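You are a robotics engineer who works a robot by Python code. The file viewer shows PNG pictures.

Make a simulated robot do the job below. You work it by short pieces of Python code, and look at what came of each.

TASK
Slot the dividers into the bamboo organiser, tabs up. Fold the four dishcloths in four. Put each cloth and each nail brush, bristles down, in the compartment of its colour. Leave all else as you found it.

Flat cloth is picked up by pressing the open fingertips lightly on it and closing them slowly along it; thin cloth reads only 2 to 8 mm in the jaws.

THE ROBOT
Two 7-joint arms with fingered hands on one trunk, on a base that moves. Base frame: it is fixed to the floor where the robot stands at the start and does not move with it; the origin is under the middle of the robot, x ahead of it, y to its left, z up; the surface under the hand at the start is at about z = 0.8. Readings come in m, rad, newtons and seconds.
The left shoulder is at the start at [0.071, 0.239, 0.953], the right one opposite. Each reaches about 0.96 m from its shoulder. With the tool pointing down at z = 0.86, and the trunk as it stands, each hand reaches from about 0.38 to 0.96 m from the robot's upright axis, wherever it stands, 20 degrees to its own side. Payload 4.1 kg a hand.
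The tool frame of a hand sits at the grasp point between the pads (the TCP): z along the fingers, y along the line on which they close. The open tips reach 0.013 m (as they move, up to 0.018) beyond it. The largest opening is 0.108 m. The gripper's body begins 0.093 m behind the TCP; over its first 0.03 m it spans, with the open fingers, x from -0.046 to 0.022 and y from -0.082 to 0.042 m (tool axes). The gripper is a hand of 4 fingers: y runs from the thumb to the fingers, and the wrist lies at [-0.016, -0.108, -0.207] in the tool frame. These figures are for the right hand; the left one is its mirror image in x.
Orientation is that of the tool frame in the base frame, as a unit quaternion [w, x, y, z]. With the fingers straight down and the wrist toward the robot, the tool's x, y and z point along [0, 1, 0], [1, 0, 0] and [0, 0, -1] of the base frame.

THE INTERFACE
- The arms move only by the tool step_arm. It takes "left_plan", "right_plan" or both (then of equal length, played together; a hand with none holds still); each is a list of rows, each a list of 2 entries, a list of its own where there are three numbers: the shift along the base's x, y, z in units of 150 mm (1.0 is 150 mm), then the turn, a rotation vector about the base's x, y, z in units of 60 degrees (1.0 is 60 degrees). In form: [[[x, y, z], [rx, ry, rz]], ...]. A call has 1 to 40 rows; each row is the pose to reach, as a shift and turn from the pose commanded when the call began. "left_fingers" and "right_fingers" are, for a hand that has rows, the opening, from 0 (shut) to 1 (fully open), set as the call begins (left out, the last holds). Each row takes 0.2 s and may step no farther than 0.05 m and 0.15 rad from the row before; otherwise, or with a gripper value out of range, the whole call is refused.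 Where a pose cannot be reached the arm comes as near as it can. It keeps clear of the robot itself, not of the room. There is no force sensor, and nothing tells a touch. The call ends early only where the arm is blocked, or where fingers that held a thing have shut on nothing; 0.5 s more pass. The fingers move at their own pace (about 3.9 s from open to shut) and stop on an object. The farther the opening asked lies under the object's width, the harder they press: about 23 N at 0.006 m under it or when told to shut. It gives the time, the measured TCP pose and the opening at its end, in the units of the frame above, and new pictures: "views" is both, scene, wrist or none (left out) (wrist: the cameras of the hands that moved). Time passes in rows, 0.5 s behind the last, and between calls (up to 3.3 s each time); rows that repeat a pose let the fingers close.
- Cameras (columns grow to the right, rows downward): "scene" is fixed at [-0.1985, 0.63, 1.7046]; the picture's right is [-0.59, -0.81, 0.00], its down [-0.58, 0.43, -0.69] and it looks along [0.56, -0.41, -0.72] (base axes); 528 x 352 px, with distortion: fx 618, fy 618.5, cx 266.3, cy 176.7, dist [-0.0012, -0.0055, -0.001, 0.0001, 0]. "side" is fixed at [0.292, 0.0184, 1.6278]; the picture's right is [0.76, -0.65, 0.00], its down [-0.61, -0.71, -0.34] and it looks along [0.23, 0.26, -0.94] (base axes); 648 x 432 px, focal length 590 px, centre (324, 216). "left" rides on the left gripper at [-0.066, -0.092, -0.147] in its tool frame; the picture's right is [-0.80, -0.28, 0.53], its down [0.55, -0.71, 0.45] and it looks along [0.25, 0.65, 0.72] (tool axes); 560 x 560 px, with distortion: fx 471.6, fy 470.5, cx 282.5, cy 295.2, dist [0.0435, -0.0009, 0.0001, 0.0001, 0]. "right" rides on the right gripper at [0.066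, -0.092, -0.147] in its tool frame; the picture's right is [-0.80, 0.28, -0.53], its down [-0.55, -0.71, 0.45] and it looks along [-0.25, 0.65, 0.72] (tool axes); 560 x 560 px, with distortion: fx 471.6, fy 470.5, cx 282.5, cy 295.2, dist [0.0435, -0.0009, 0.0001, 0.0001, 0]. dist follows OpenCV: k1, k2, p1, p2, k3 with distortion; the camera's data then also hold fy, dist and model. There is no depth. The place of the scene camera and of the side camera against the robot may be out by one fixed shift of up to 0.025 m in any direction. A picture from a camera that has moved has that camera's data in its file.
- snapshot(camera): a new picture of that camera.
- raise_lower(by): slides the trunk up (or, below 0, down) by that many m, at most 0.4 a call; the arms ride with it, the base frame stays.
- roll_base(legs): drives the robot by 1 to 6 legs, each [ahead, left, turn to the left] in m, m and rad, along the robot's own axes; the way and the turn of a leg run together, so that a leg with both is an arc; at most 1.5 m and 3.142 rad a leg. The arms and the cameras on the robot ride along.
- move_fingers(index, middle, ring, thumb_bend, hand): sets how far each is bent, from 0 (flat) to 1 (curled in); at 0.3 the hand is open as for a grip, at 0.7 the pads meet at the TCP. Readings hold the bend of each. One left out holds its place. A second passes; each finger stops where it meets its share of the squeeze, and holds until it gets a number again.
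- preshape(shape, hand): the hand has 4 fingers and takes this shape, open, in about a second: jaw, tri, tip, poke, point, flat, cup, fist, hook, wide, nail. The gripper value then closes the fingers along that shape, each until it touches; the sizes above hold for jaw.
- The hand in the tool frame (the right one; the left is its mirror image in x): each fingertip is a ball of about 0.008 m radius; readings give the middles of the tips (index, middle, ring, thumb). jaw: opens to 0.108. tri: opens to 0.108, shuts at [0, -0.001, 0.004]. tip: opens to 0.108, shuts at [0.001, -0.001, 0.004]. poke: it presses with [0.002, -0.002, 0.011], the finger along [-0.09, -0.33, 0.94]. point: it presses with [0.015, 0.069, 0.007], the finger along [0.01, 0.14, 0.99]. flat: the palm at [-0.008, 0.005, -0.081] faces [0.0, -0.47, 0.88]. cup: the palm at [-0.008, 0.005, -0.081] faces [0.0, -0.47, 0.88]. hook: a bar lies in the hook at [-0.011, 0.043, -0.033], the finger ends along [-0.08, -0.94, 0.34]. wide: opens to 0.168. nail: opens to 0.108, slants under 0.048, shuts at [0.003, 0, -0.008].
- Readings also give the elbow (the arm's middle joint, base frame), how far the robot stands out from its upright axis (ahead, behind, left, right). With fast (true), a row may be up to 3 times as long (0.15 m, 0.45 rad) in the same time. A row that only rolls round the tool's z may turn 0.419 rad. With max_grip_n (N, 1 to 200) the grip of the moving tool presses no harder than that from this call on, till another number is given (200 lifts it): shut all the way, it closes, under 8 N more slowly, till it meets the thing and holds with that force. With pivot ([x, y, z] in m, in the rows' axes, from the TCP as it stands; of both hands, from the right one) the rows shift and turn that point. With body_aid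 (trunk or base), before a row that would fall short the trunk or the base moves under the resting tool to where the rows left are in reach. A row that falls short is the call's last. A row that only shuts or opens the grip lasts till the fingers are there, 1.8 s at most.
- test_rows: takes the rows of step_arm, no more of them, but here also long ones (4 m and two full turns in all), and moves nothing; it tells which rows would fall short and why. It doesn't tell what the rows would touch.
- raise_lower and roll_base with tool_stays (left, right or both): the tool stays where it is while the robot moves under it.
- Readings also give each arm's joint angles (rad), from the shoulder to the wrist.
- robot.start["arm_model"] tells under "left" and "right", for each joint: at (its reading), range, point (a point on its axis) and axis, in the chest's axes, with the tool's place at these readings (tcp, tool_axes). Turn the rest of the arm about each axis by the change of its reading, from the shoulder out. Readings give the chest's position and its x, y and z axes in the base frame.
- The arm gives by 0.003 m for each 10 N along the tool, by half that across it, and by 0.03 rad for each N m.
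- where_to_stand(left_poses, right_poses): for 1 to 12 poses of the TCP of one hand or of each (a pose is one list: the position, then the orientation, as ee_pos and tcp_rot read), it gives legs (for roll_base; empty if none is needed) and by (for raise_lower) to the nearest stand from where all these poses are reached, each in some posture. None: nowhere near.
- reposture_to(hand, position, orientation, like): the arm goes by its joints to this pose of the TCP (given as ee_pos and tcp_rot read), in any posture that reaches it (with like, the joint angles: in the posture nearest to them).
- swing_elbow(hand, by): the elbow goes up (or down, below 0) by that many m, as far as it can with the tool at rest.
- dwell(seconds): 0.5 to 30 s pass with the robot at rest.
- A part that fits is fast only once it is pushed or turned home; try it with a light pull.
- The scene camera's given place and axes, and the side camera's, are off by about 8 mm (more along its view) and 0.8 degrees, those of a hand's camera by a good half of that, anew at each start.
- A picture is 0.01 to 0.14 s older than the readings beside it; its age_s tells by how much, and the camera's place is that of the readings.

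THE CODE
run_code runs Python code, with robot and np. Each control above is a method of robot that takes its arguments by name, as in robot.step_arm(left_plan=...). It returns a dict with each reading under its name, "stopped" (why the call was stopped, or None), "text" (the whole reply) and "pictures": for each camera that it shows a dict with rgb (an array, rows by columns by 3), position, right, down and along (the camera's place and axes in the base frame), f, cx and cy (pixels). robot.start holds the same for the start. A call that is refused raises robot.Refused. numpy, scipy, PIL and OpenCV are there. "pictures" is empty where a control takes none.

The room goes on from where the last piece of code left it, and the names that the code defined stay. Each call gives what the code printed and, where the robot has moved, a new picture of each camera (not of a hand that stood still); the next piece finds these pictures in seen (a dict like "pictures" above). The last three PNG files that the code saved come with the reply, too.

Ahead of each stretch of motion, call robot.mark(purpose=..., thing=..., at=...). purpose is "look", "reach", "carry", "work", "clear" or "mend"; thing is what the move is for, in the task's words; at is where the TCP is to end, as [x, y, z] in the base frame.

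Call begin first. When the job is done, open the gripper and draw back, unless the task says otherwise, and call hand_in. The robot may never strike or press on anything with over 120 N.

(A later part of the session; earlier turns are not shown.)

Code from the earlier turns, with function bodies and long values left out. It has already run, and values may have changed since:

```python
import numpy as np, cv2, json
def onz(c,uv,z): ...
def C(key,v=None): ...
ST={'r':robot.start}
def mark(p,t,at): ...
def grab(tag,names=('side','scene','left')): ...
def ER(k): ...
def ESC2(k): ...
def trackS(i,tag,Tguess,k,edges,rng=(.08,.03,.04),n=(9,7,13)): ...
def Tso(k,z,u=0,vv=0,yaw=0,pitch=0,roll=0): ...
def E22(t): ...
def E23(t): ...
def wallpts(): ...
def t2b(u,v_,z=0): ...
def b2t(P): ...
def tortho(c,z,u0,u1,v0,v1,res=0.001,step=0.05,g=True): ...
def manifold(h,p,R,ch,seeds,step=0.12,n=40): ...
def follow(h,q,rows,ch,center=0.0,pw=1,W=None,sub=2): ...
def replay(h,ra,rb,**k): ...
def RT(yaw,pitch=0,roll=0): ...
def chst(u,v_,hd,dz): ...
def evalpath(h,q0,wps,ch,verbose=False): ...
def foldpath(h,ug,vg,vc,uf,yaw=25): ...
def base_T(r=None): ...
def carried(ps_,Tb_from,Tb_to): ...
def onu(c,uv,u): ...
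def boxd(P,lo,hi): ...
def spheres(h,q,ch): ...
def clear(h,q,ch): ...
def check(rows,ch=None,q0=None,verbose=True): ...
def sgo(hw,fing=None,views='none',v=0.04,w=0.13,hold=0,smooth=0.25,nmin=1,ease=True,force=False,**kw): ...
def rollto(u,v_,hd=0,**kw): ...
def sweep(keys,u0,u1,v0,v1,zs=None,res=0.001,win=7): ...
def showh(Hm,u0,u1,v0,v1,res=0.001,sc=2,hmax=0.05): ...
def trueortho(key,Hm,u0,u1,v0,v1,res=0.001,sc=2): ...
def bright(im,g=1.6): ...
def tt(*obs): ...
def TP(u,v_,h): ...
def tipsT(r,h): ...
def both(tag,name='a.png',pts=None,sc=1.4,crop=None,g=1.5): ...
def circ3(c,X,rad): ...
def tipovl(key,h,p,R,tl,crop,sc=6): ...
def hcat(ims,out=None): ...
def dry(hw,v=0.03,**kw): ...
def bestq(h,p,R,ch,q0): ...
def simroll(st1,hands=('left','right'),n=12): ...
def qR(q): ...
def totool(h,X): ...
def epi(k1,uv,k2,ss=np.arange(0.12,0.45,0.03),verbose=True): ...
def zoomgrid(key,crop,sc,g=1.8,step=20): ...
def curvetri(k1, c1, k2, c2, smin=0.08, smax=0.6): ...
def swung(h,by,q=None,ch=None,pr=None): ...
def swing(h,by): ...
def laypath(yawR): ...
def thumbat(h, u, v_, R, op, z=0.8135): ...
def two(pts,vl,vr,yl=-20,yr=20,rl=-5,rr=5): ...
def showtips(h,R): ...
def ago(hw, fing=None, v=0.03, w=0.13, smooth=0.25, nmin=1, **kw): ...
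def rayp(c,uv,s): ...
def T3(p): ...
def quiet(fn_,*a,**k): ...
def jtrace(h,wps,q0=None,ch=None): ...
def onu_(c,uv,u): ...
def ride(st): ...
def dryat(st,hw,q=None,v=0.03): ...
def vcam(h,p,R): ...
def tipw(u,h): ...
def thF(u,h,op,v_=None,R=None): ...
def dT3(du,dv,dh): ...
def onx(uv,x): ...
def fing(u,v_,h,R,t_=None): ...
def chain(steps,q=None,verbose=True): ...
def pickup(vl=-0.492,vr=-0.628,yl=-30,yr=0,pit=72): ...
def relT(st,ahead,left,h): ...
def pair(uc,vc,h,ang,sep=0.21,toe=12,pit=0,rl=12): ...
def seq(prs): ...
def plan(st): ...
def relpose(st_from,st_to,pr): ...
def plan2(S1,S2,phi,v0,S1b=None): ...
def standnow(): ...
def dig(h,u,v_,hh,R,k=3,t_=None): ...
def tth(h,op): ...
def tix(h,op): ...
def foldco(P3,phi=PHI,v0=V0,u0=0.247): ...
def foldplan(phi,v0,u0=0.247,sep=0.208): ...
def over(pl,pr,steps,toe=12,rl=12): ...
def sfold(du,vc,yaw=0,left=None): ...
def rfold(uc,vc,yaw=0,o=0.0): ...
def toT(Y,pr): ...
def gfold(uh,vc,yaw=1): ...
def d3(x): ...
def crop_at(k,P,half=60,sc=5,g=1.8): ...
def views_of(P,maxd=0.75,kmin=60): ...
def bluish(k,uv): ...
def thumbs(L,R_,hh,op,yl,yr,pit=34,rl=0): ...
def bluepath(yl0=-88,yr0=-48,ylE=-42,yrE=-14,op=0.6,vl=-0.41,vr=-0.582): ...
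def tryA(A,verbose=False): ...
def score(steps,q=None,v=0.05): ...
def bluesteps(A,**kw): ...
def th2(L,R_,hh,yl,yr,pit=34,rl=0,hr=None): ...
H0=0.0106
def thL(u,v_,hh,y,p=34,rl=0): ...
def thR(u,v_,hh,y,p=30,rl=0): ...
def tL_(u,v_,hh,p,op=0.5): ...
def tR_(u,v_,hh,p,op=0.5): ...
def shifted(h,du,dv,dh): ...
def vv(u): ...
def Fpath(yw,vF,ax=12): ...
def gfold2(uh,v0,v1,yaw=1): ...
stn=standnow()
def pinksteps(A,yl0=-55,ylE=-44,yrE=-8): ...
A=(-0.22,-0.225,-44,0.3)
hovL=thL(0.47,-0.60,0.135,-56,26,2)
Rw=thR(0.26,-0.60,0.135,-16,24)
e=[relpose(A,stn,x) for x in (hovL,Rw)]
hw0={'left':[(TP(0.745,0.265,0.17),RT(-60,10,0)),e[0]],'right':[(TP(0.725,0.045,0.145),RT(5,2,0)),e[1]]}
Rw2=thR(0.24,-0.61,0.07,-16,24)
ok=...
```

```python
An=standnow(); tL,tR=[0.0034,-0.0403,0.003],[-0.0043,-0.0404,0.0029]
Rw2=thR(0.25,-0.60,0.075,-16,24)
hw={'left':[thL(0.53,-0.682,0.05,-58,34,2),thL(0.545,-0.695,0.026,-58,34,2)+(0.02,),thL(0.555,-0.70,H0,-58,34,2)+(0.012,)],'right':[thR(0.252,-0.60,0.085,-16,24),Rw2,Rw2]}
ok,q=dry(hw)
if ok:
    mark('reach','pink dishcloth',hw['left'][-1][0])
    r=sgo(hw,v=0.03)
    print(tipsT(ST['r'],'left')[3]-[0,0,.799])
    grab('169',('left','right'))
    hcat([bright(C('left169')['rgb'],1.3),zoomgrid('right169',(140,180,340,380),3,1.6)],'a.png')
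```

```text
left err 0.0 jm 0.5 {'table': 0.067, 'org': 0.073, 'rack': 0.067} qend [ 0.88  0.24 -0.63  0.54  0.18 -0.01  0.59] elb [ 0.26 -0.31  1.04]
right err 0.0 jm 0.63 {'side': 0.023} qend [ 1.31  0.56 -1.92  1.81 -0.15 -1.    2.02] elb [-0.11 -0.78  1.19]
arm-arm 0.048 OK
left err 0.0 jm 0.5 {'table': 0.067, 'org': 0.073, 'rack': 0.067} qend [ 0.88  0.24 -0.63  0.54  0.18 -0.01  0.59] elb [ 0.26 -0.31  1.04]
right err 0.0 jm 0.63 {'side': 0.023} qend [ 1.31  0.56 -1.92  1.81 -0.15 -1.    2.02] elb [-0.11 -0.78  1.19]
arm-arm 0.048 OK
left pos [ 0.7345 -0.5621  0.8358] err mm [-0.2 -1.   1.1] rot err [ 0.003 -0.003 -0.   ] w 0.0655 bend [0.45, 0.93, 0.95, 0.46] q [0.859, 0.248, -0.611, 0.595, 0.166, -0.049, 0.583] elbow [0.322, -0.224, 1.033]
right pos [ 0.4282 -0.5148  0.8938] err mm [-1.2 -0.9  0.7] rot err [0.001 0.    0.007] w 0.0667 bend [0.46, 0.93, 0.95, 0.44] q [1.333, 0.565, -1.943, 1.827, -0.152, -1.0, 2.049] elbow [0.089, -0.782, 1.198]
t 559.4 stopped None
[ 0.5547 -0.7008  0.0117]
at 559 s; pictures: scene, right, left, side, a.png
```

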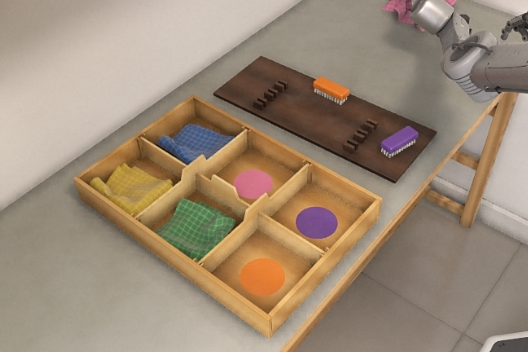

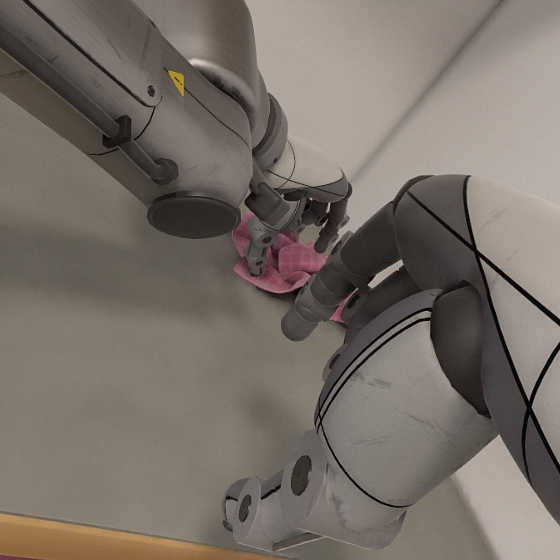

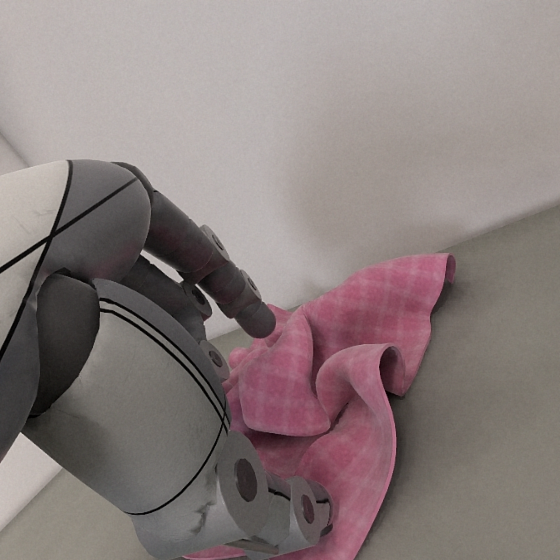

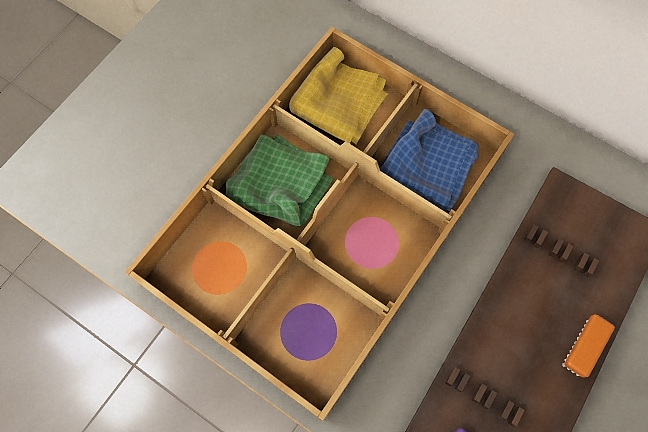

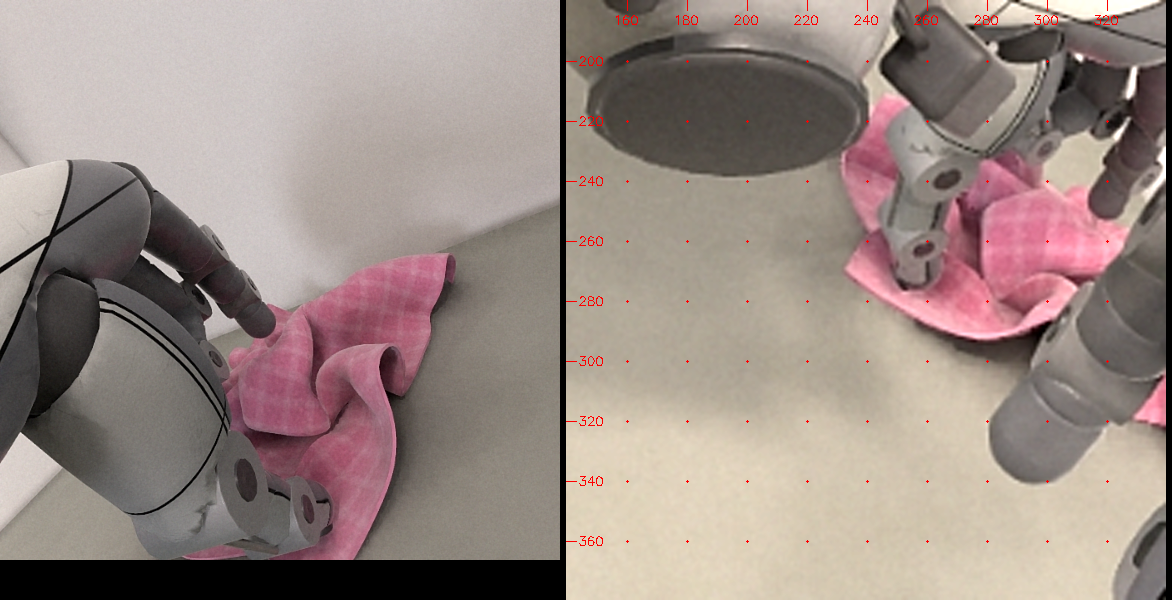

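```python
hw={'left':[thL(0.435,-0.572,H0,-53,31,1),thL(0.318,-0.435,H0,-46,30,0)]}
ok,q=dry(hw)
if ok:
    mark('work','pink dishcloth',hw['left'][-1][0])
    r=sgo(hw,v=0.022)
    print(tipsT(ST['r'],'left')[3]-[0,0,.799])
    grab('170',('left','right','scene'))
    hcat([bright(C('left170')['rgb'],1.3),bright(C('right170')['rgb'],1.3)],'a.png')
    hcat([bright(tortho(C(k),0.799+0.002,0.25,0.62,-0.76,-0.37,res=0.0006,step=0.05),1.4) for k in ('left170','right170','scene170')],'b.png')
```

```text
left err 0.0 jm 0.52 {'table': 0.053, 'org': 0.048, 'rack': 0.023} qend [-0.1   0.31 -0.46  1.99 -0.42 -0.75  0.71] elb [ 0.06 -0.02  0.89]
arm-arm 0.063 OK
left err 0.0 jm 0.52 {'table': 0.053, 'org': 0.048, 'rack': 0.023} qend [-0.1   0.31 -0.46  1.99 -0.42 -0.75  0.71] elb [ 0.06 -0.02  0.89]
arm-arm 0.063 OK
left pos [ 0.4434 -0.3615  0.8334] err mm [-1.  -0.7  1.1] rot err [-0.002 -0.003  0.003] w 0.0698 bend [0.45, 0.93, 0.95, 0.43] q [-0.105, 0.297, -0.459, 1.995, -0.436, -0.745, 0.709] elbow [0.059, -0.002, 0.887]
t 563.3 stopped None
[ 0.3168 -0.4356  0.0115]
at 563 s; pictures: scene, left, side, a.png, b.png
```

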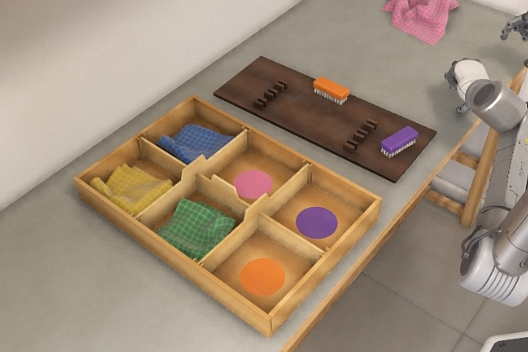

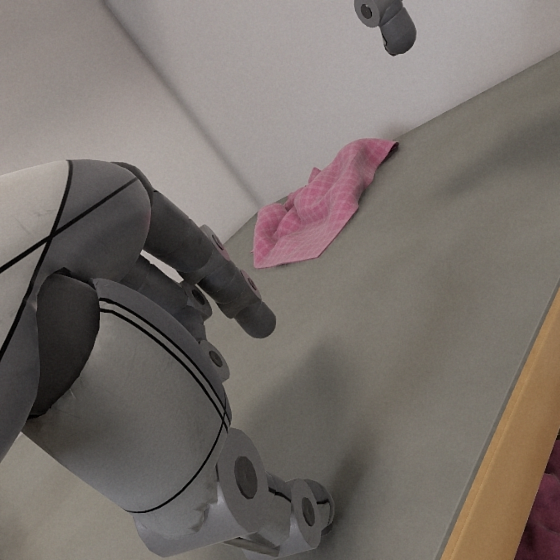

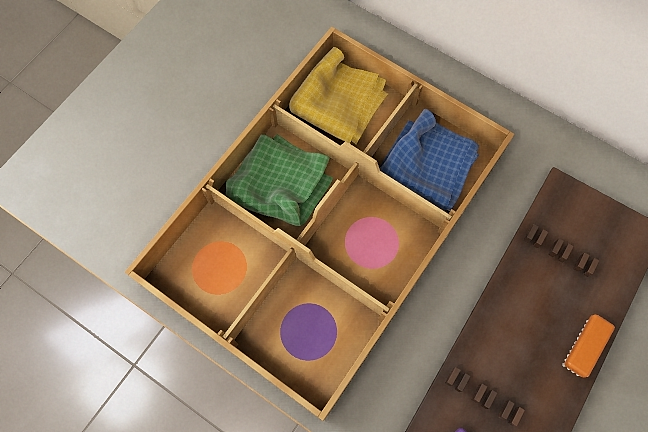

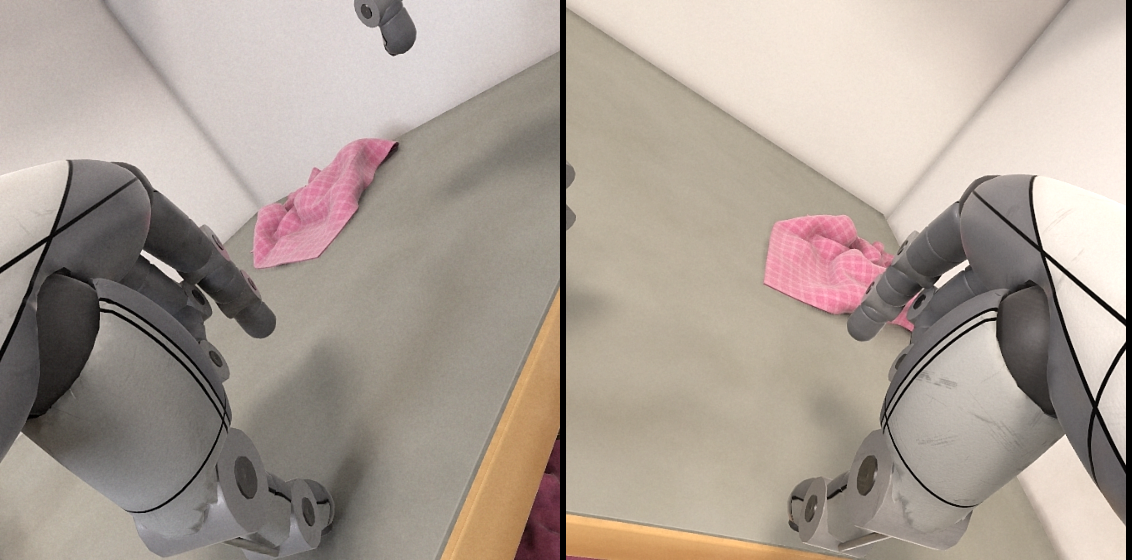

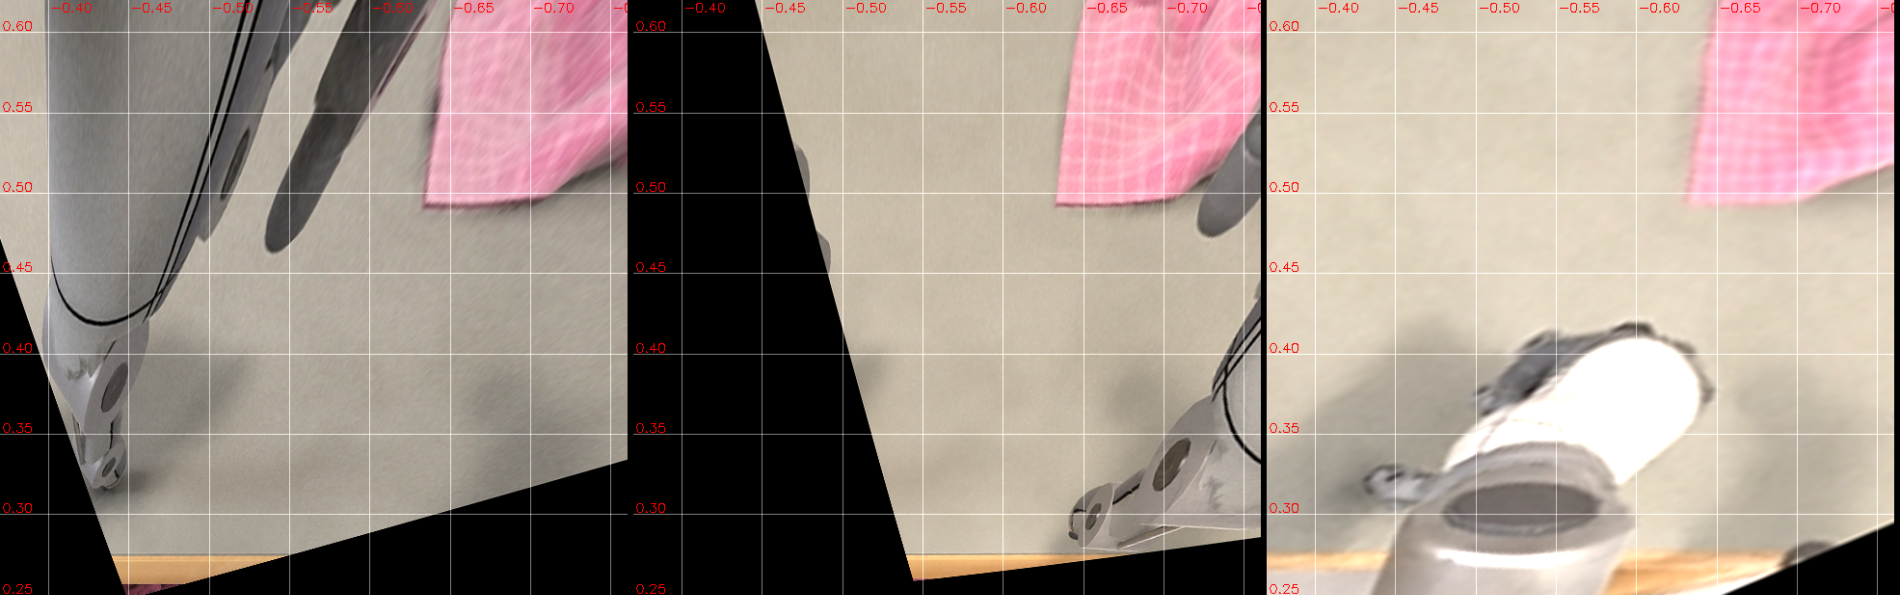

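```python
H1=0.0088
hw={'left':[thL(0.34,-0.46,0.04,-47,30),thL(0.505,-0.645,0.04,-56,33,1),thL(0.517,-0.658,H1,-56,33,1)+(0.012,)]}
mark('mend','pink dishcloth',hw['left'][-1][0])
r=sgo(hw,v=0.035)
print(tipsT(ST['r'],'left')[3]-[0,0,.799], ST['r']['left_fingertips'][3])
hw={'left':[thL(0.43,-0.565,H1,-52,31,1)]}
mark('work','pink dishcloth',TP(0.34,-0.46,0.03))
r=sgo(hw,v=0.014)
print(tipsT(ST['r'],'left')[3]-[0,0,.799], ST['r']['left_fingertips'][3])
grab('171',('left','right'))
hcat([bright(C('left171')['rgb'],1.3),bright(C('right171')['rgb'],1.3)],'a.png')
```

```text
left err 0.0 jm 0.52 {'table': 0.063, 'org': 0.045, 'rack': 0.039} qend [ 0.64  0.27 -0.47  0.97 -0.01 -0.27  0.6 ] elb [ 0.23 -0.24  0.98]
arm-arm 0.05 OK
left pos [ 0.6868 -0.5304  0.8355] err mm [-1.6 -0.7  3.2] rot err [ 0.007 -0.     0.002] w 0.0706 bend [0.45, 0.93, 0.95, 0.43] q [0.632, 0.267, -0.461, 1.016, -0.01, -0.309, 0.572] elbow [0.283, -0.168, 0.9759]
t 566.2 stopped None
[ 0.5152 -0.6572  0.0119] [0.0039, -0.0411, 0.0028]
left err 0.0 jm 0.67 {'table': 0.054, 'org': 0.061, 'rack': 0.024} qend [ 0.3   0.29 -0.43  1.53 -0.16 -0.57  0.62] elb [ 0.17 -0.14  0.91]
arm-arm 0.064 OK
left pos [ 0.5827 -0.4617  0.8328] err mm [-0.3 -1.1  1.6] rot err [-0.002 -0.003 -0.004] w 0.0675 bend [0.45, 0.93, 0.95, 0.45] q [0.302, 0.305, -0.44, 1.543, -0.175, -0.581, 0.642] elbow [0.2, -0.083, 0.915]
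t 568.9 stopped None
[ 0.431  -0.566   0.0115] [0.0045, -0.0389, 0.0024]
at 569 s; pictures: scene, left, side, a.png
```

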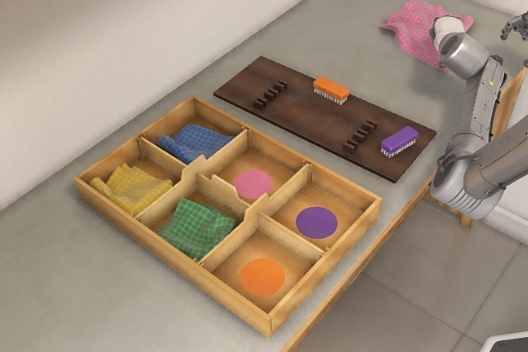

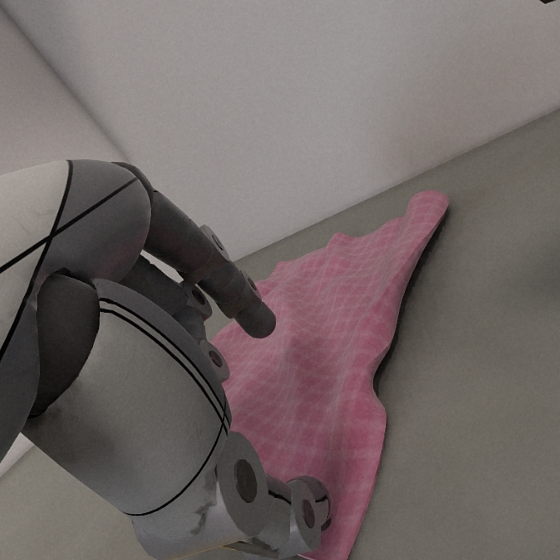

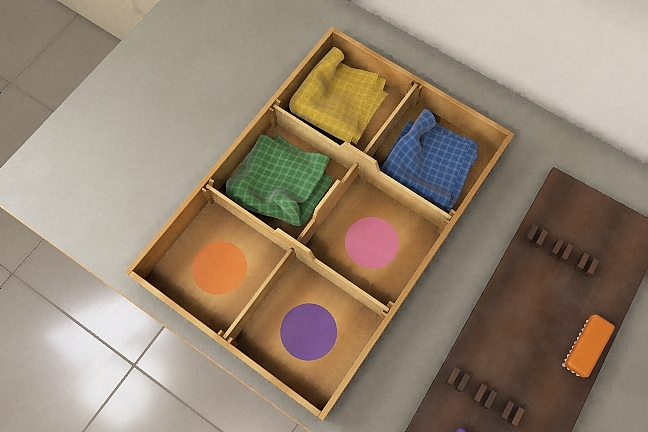

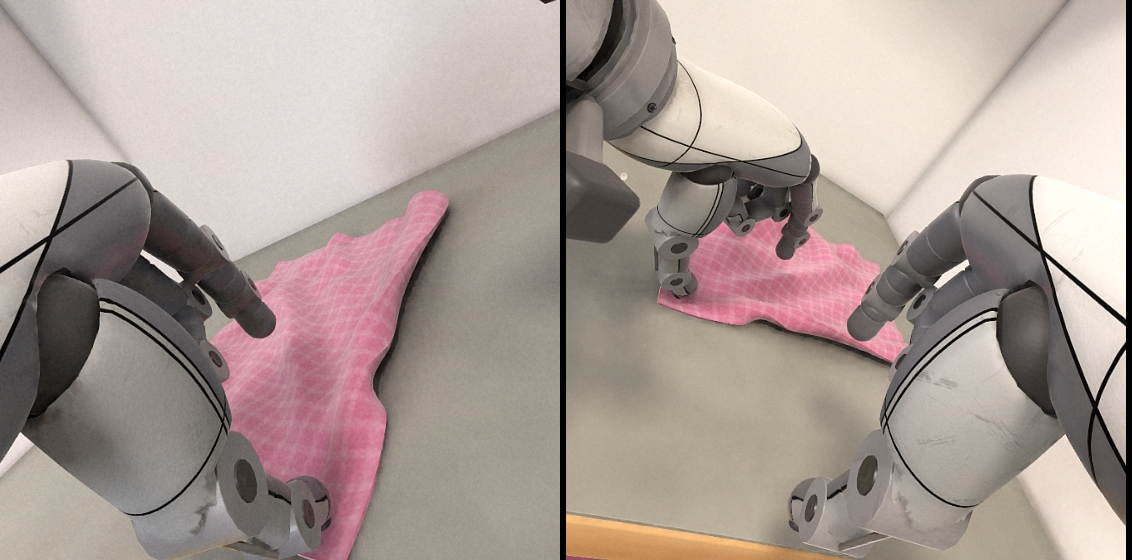

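```python
print(b2t(onz(C('left171'),np.array([446,205.]),0.801)),b2t(onz(C('right171'),np.array([91,303.]),0.801)))
hw={'left':[thL(0.305,-0.432,H1,-46,30,0)]}
r=sgo(hw,v=0.014)
print(tipsT(ST['r'],'left')[3]-[0,0,.799])
grab('172',('left','right','scene'))
hcat([bright(C('left172')['rgb'],1.3),bright(C('right172')['rgb'],1.3)],'a.png')
hcat([bright(tortho(C(k),0.799+0.002,0.25,0.62,-0.76,-0.37,res=0.0006,step=0.05),1.4) for k in ('left172','right172','scene172')],'b.png')
```

```text
[ 0.4648 -0.7969  0.801 ] [ 0.4144 -0.5532  0.801 ]
left err 0.0 jm 0.51 {'table': 0.055, 'org': 0.059, 'rack': 0.031} qend [-0.14  0.26 -0.45  2.01 -0.44 -0.73  0.67] elb [ 0.04 -0.02  0.89]
arm-arm 0.064 OK
left pos [ 0.4302 -0.3623  0.8323] err mm [-0.8 -1.1  1.8] rot err [ 0.003 -0.006 -0.   ] w 0.0663 bend [0.45, 0.93, 0.95, 0.46] q [-0.14, 0.255, -0.454, 2.014, -0.449, -0.738, 0.658] elbow [0.04, -0.009, 0.884]
t 572.3 stopped None
[ 0.3055 -0.4328  0.0117]
at 572 s; pictures: scene, left, side, a.png, b.png
```

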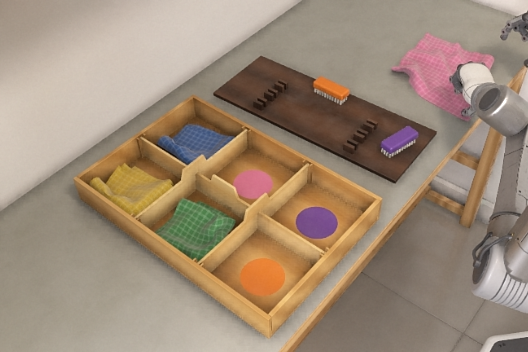

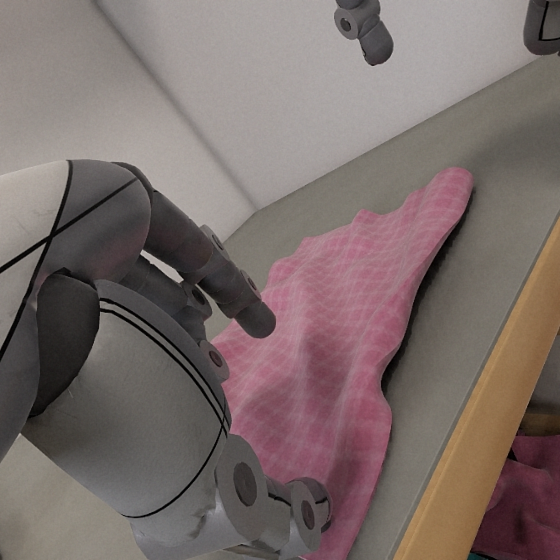

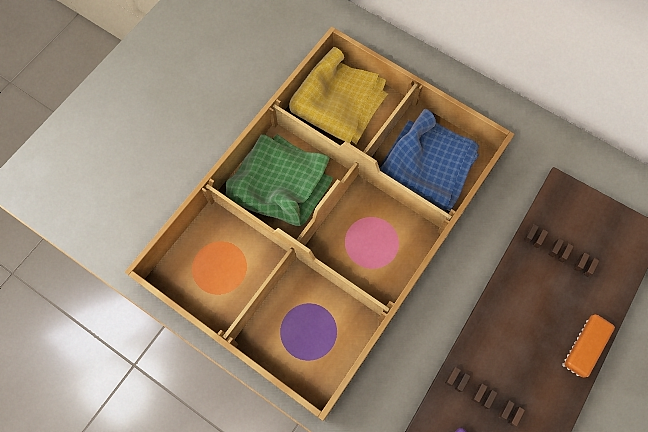

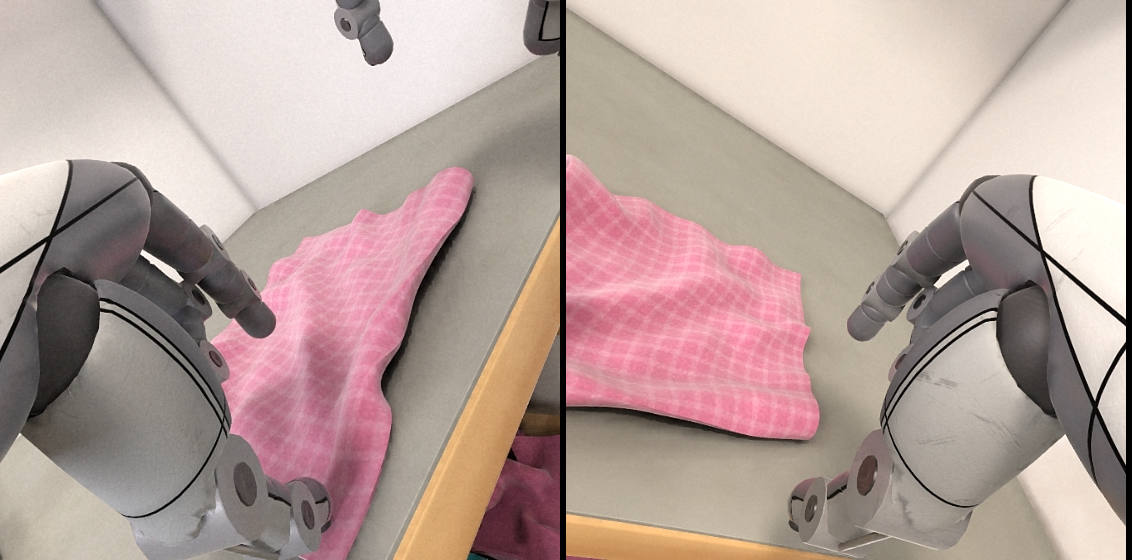

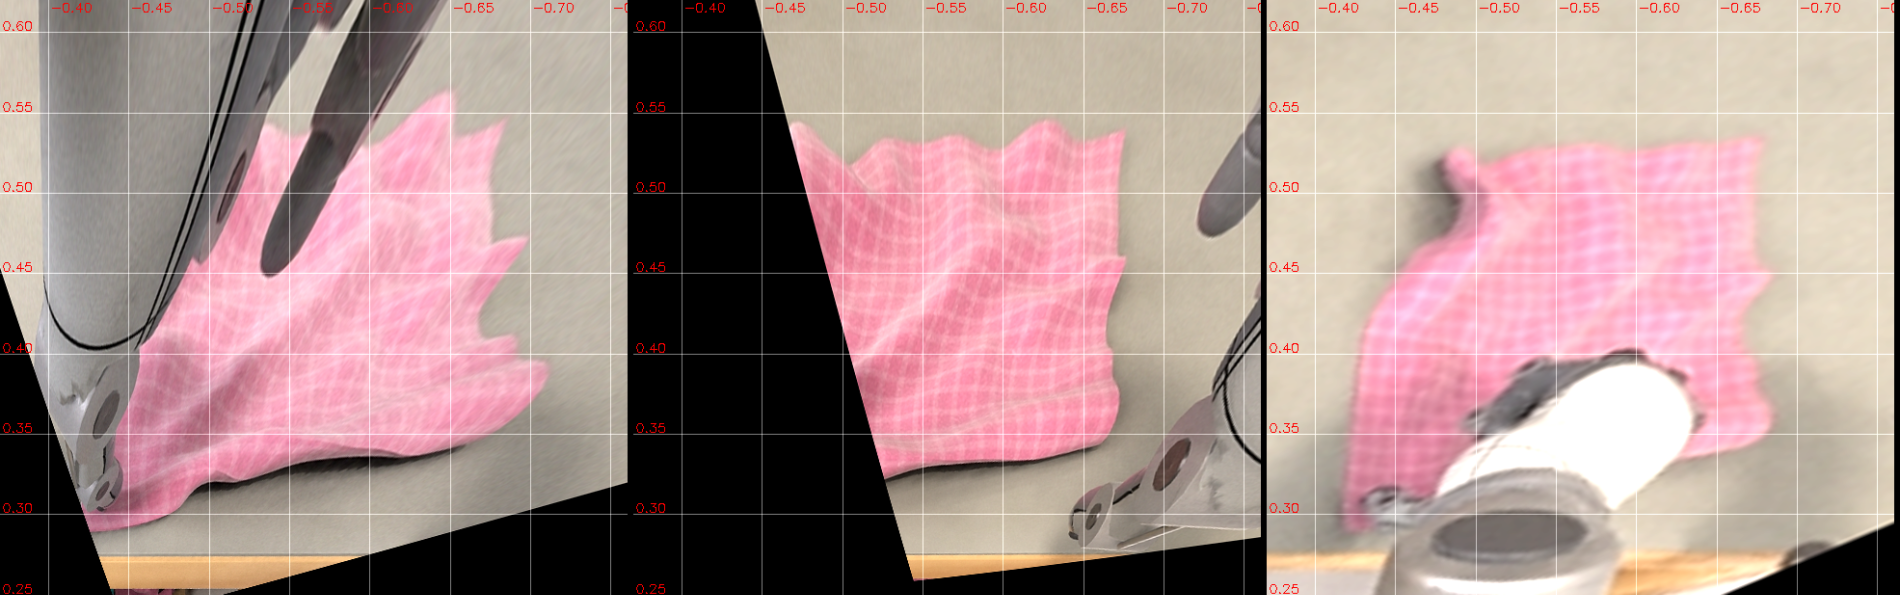

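```python
hcat([zoomgrid('right172',(150,340,280,460),7,1.5),zoomgrid('left172',(400,150,500,280),6,1.5)],'a.png')
tt(('left172',(460,168)),('right172',(253,405)))
print(b2t(onz(C('right172'),np.array([[246,440],[235,272],[240,345],[243,372]],float),0.801)))
hcat([zoomgrid('left171',(380,170,480,290),6,1.5),zoomgrid('left169',(380,230,480,350),6,1.5),zoomgrid('right150',(260,30,340,110),8,1.5)],'b.png')
```

```text
[ 0.347  -0.6552  0.0211] [array([-9.9, -0.5]), array([-0.2,  9.8])]
[[ 0.3442 -0.663   0.801 ]
 [ 0.5431 -0.6767  0.801 ]
 [ 0.4349 -0.6694  0.801 ]
 [ 0.4053 -0.6685  0.801 ]]
at 572 s; pictures: a.png, b.png
```

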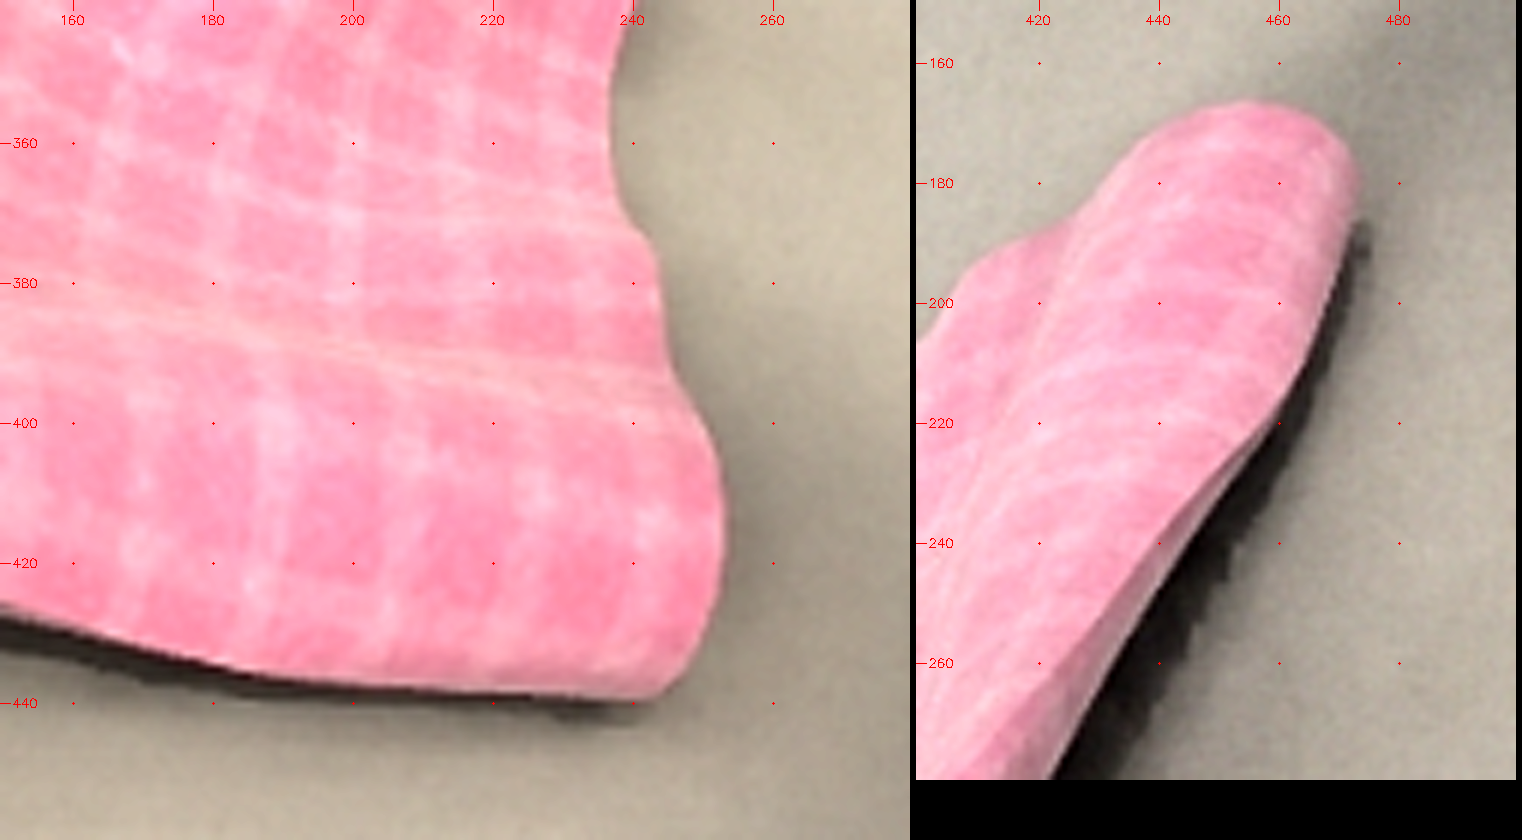

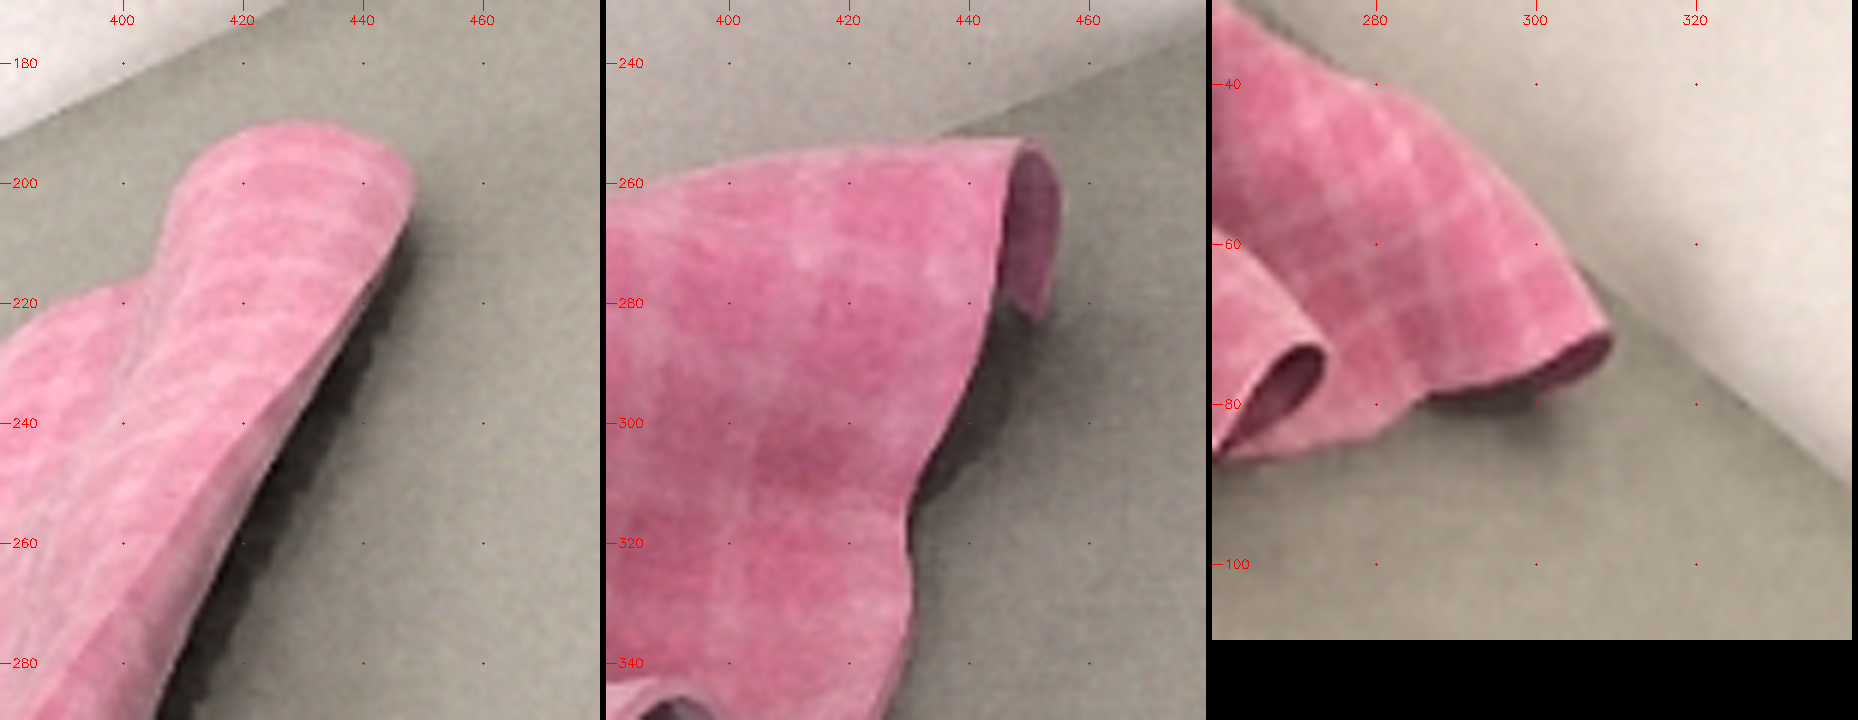

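```python
hw={'right':[thR(0.37,-0.635,0.055,-16,28),thR(0.392,-0.642,H1,-16,30)+(0.015,)]}
st2=[thR(0.437,-0.635,H1,-16,30)]
ok,q=dry({'right':hw['right']+st2})
if ok:
    mark('mend','pink dishcloth',st2[-1][0])
    r=sgo(hw,v=0.03)
    r=sgo({'right':st2},v=0.012)
    print(tipsT(ST['r'],'right')[3]-[0,0,.799])
    grab('173',('left','right','scene'))
    hcat([bright(C('left173')['rgb'],1.3),bright(C('right173')['rgb'],1.3)],'a.png')
    hcat([bright(tortho(C(k),0.799+0.002,0.25,0.62,-0.76,-0.37,res=0.0006,step=0.05),1.4) for k in ('left173','scene173')],'b.png')
```

```text
right err 0.0 jm 0.5 {'side': 0.028, 'table': 0.071} qend [ 1.18  0.1  -1.79  0.74 -0.36 -0.45  2.18] elb [-0.02 -0.65  1.1 ]
arm-arm 0.051 OK
right err 0.0 jm 0.63 {'side': 0.027, 'table': 0.071} qend [ 1.17  0.25 -1.81  1.02 -0.36 -0.59  2.15] elb [-0.06 -0.7   1.11]
arm-arm 0.053 OK
right pos [ 0.5726 -0.5189  0.8334] err mm [-2.6 -0.3  2.9] rot err [ 0.002  0.006 -0.004] w 0.0663 bend [0.46, 0.93, 0.95, 0.44] q [1.21, 0.26, -1.859, 1.063, -0.33, -0.614, 2.185] elbow [0.126, -0.69, 1.121]
t 574.6 stopped None
right err 0.0 jm 0.49 {'table': 0.071} qend [ 1.19  0.09 -1.81  0.73 -0.36 -0.45  2.2 ] elb [-0.02 -0.65  1.1 ]
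arm-arm 0.052 OK
right pos [ 0.6147 -0.5027  0.8329] err mm [-2.3 -2.3  2.4] rot err [-0.003  0.013 -0.003] w 0.0671 bend [0.46, 0.93, 0.95, 0.43] q [1.208, 0.119, -1.838, 0.798, -0.3, -0.478, 2.171] elbow [0.143, -0.64, 1.109]
t 576.3 stopped None
[ 0.434  -0.6365  0.0116]
at 576 s; pictures: scene, right, side, a.png, b.png
```

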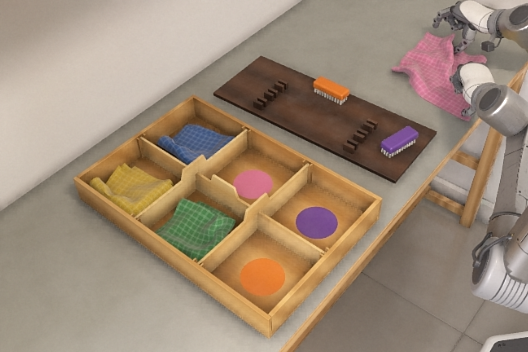

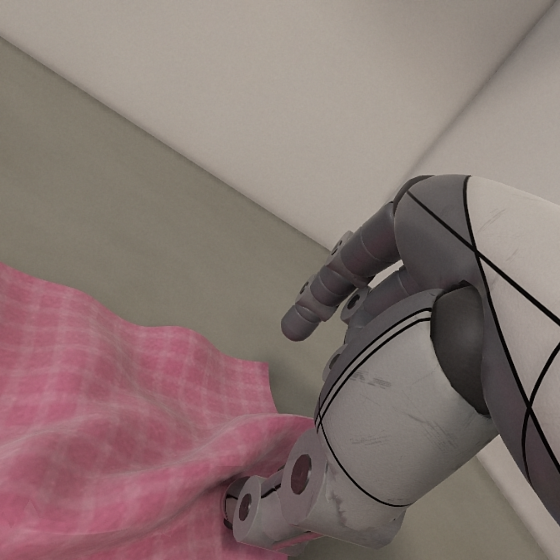

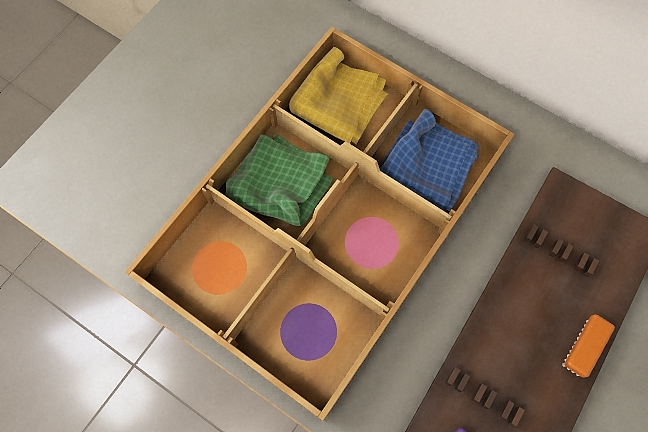

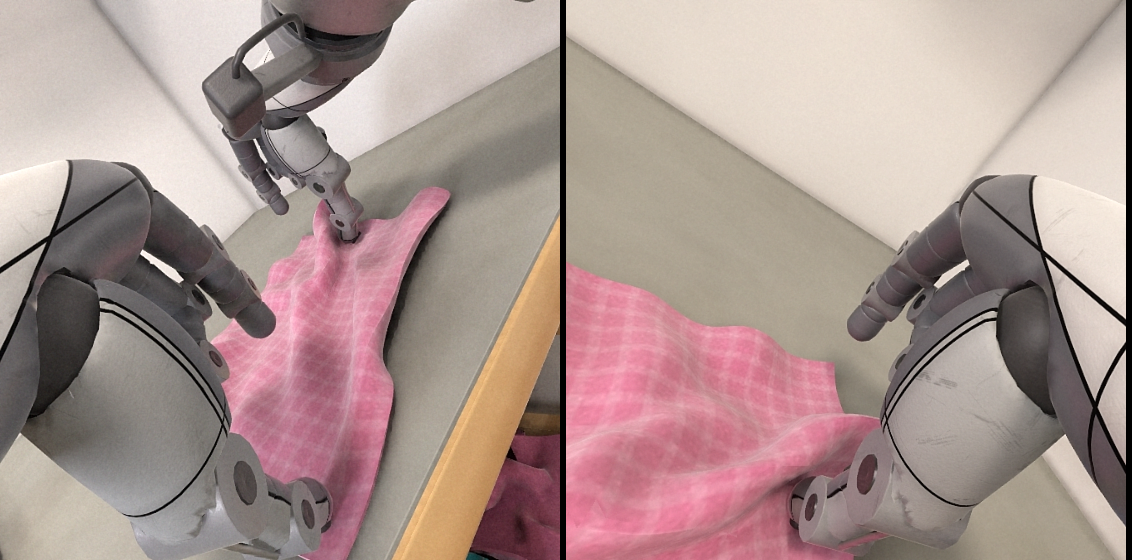

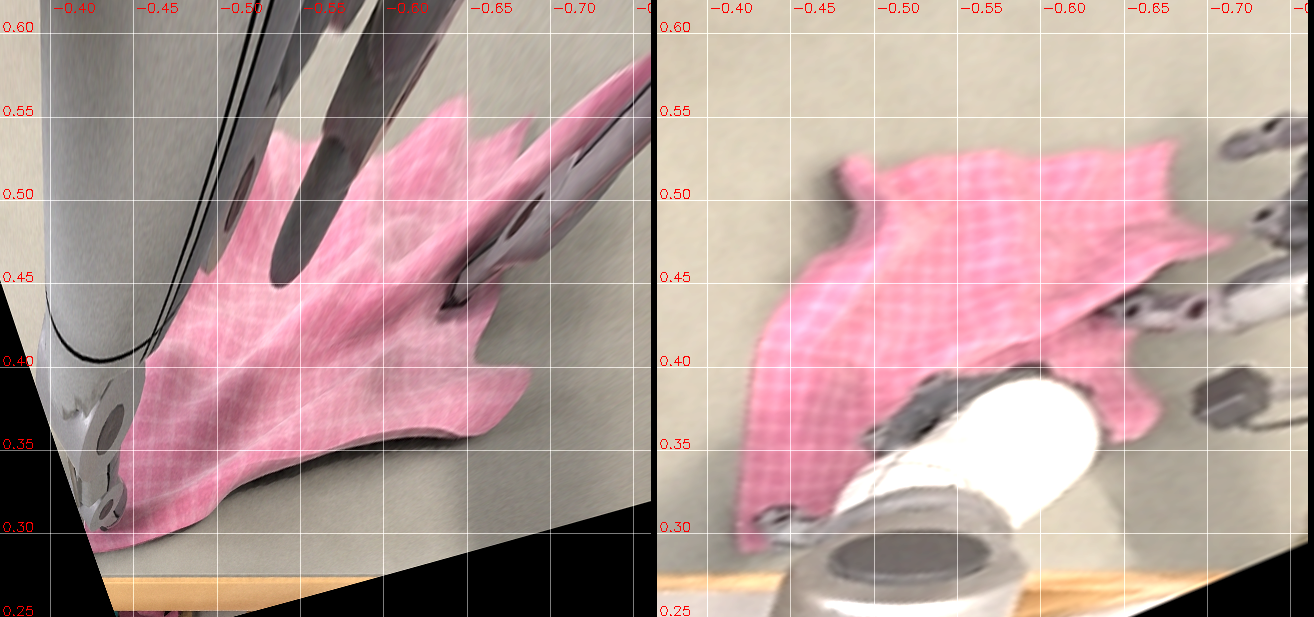

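```python
r=sgo({'right':[thR(0.462,-0.625,H1,-14,32)]},v=0.01)
print(tipsT(ST['r'],'right')[3]-[0,0,.799])
grab('174',('left','scene'))
hcat([zoomgrid('left174',(300,160,480,400),3.5,1.4),zoomgrid('scene174',(420,20,528,110),7,1.3)],'a.png')
```

```text
right err 0.0 jm 0.38 {'table': 0.07} qend [ 1.16 -0.02 -1.73  0.48 -0.64 -0.3   2.38] elb [-0.01 -0.61  1.09]
arm-arm 0.053 OK
right pos [ 0.6368 -0.4859  0.8329] err mm [-0.9 -2.6  1.2] rot err [-0.002  0.018  0.   ] w 0.0644 bend [0.46, 0.93, 0.95, 0.45] q [1.175, 0.012, -1.768, 0.555, -0.517, -0.332, 2.302] elbow [0.146, -0.6, 1.092]
t 577.7 stopped None
[ 0.4614 -0.6267  0.0119]
at 578 s; pictures: scene, right, side, a.png
```

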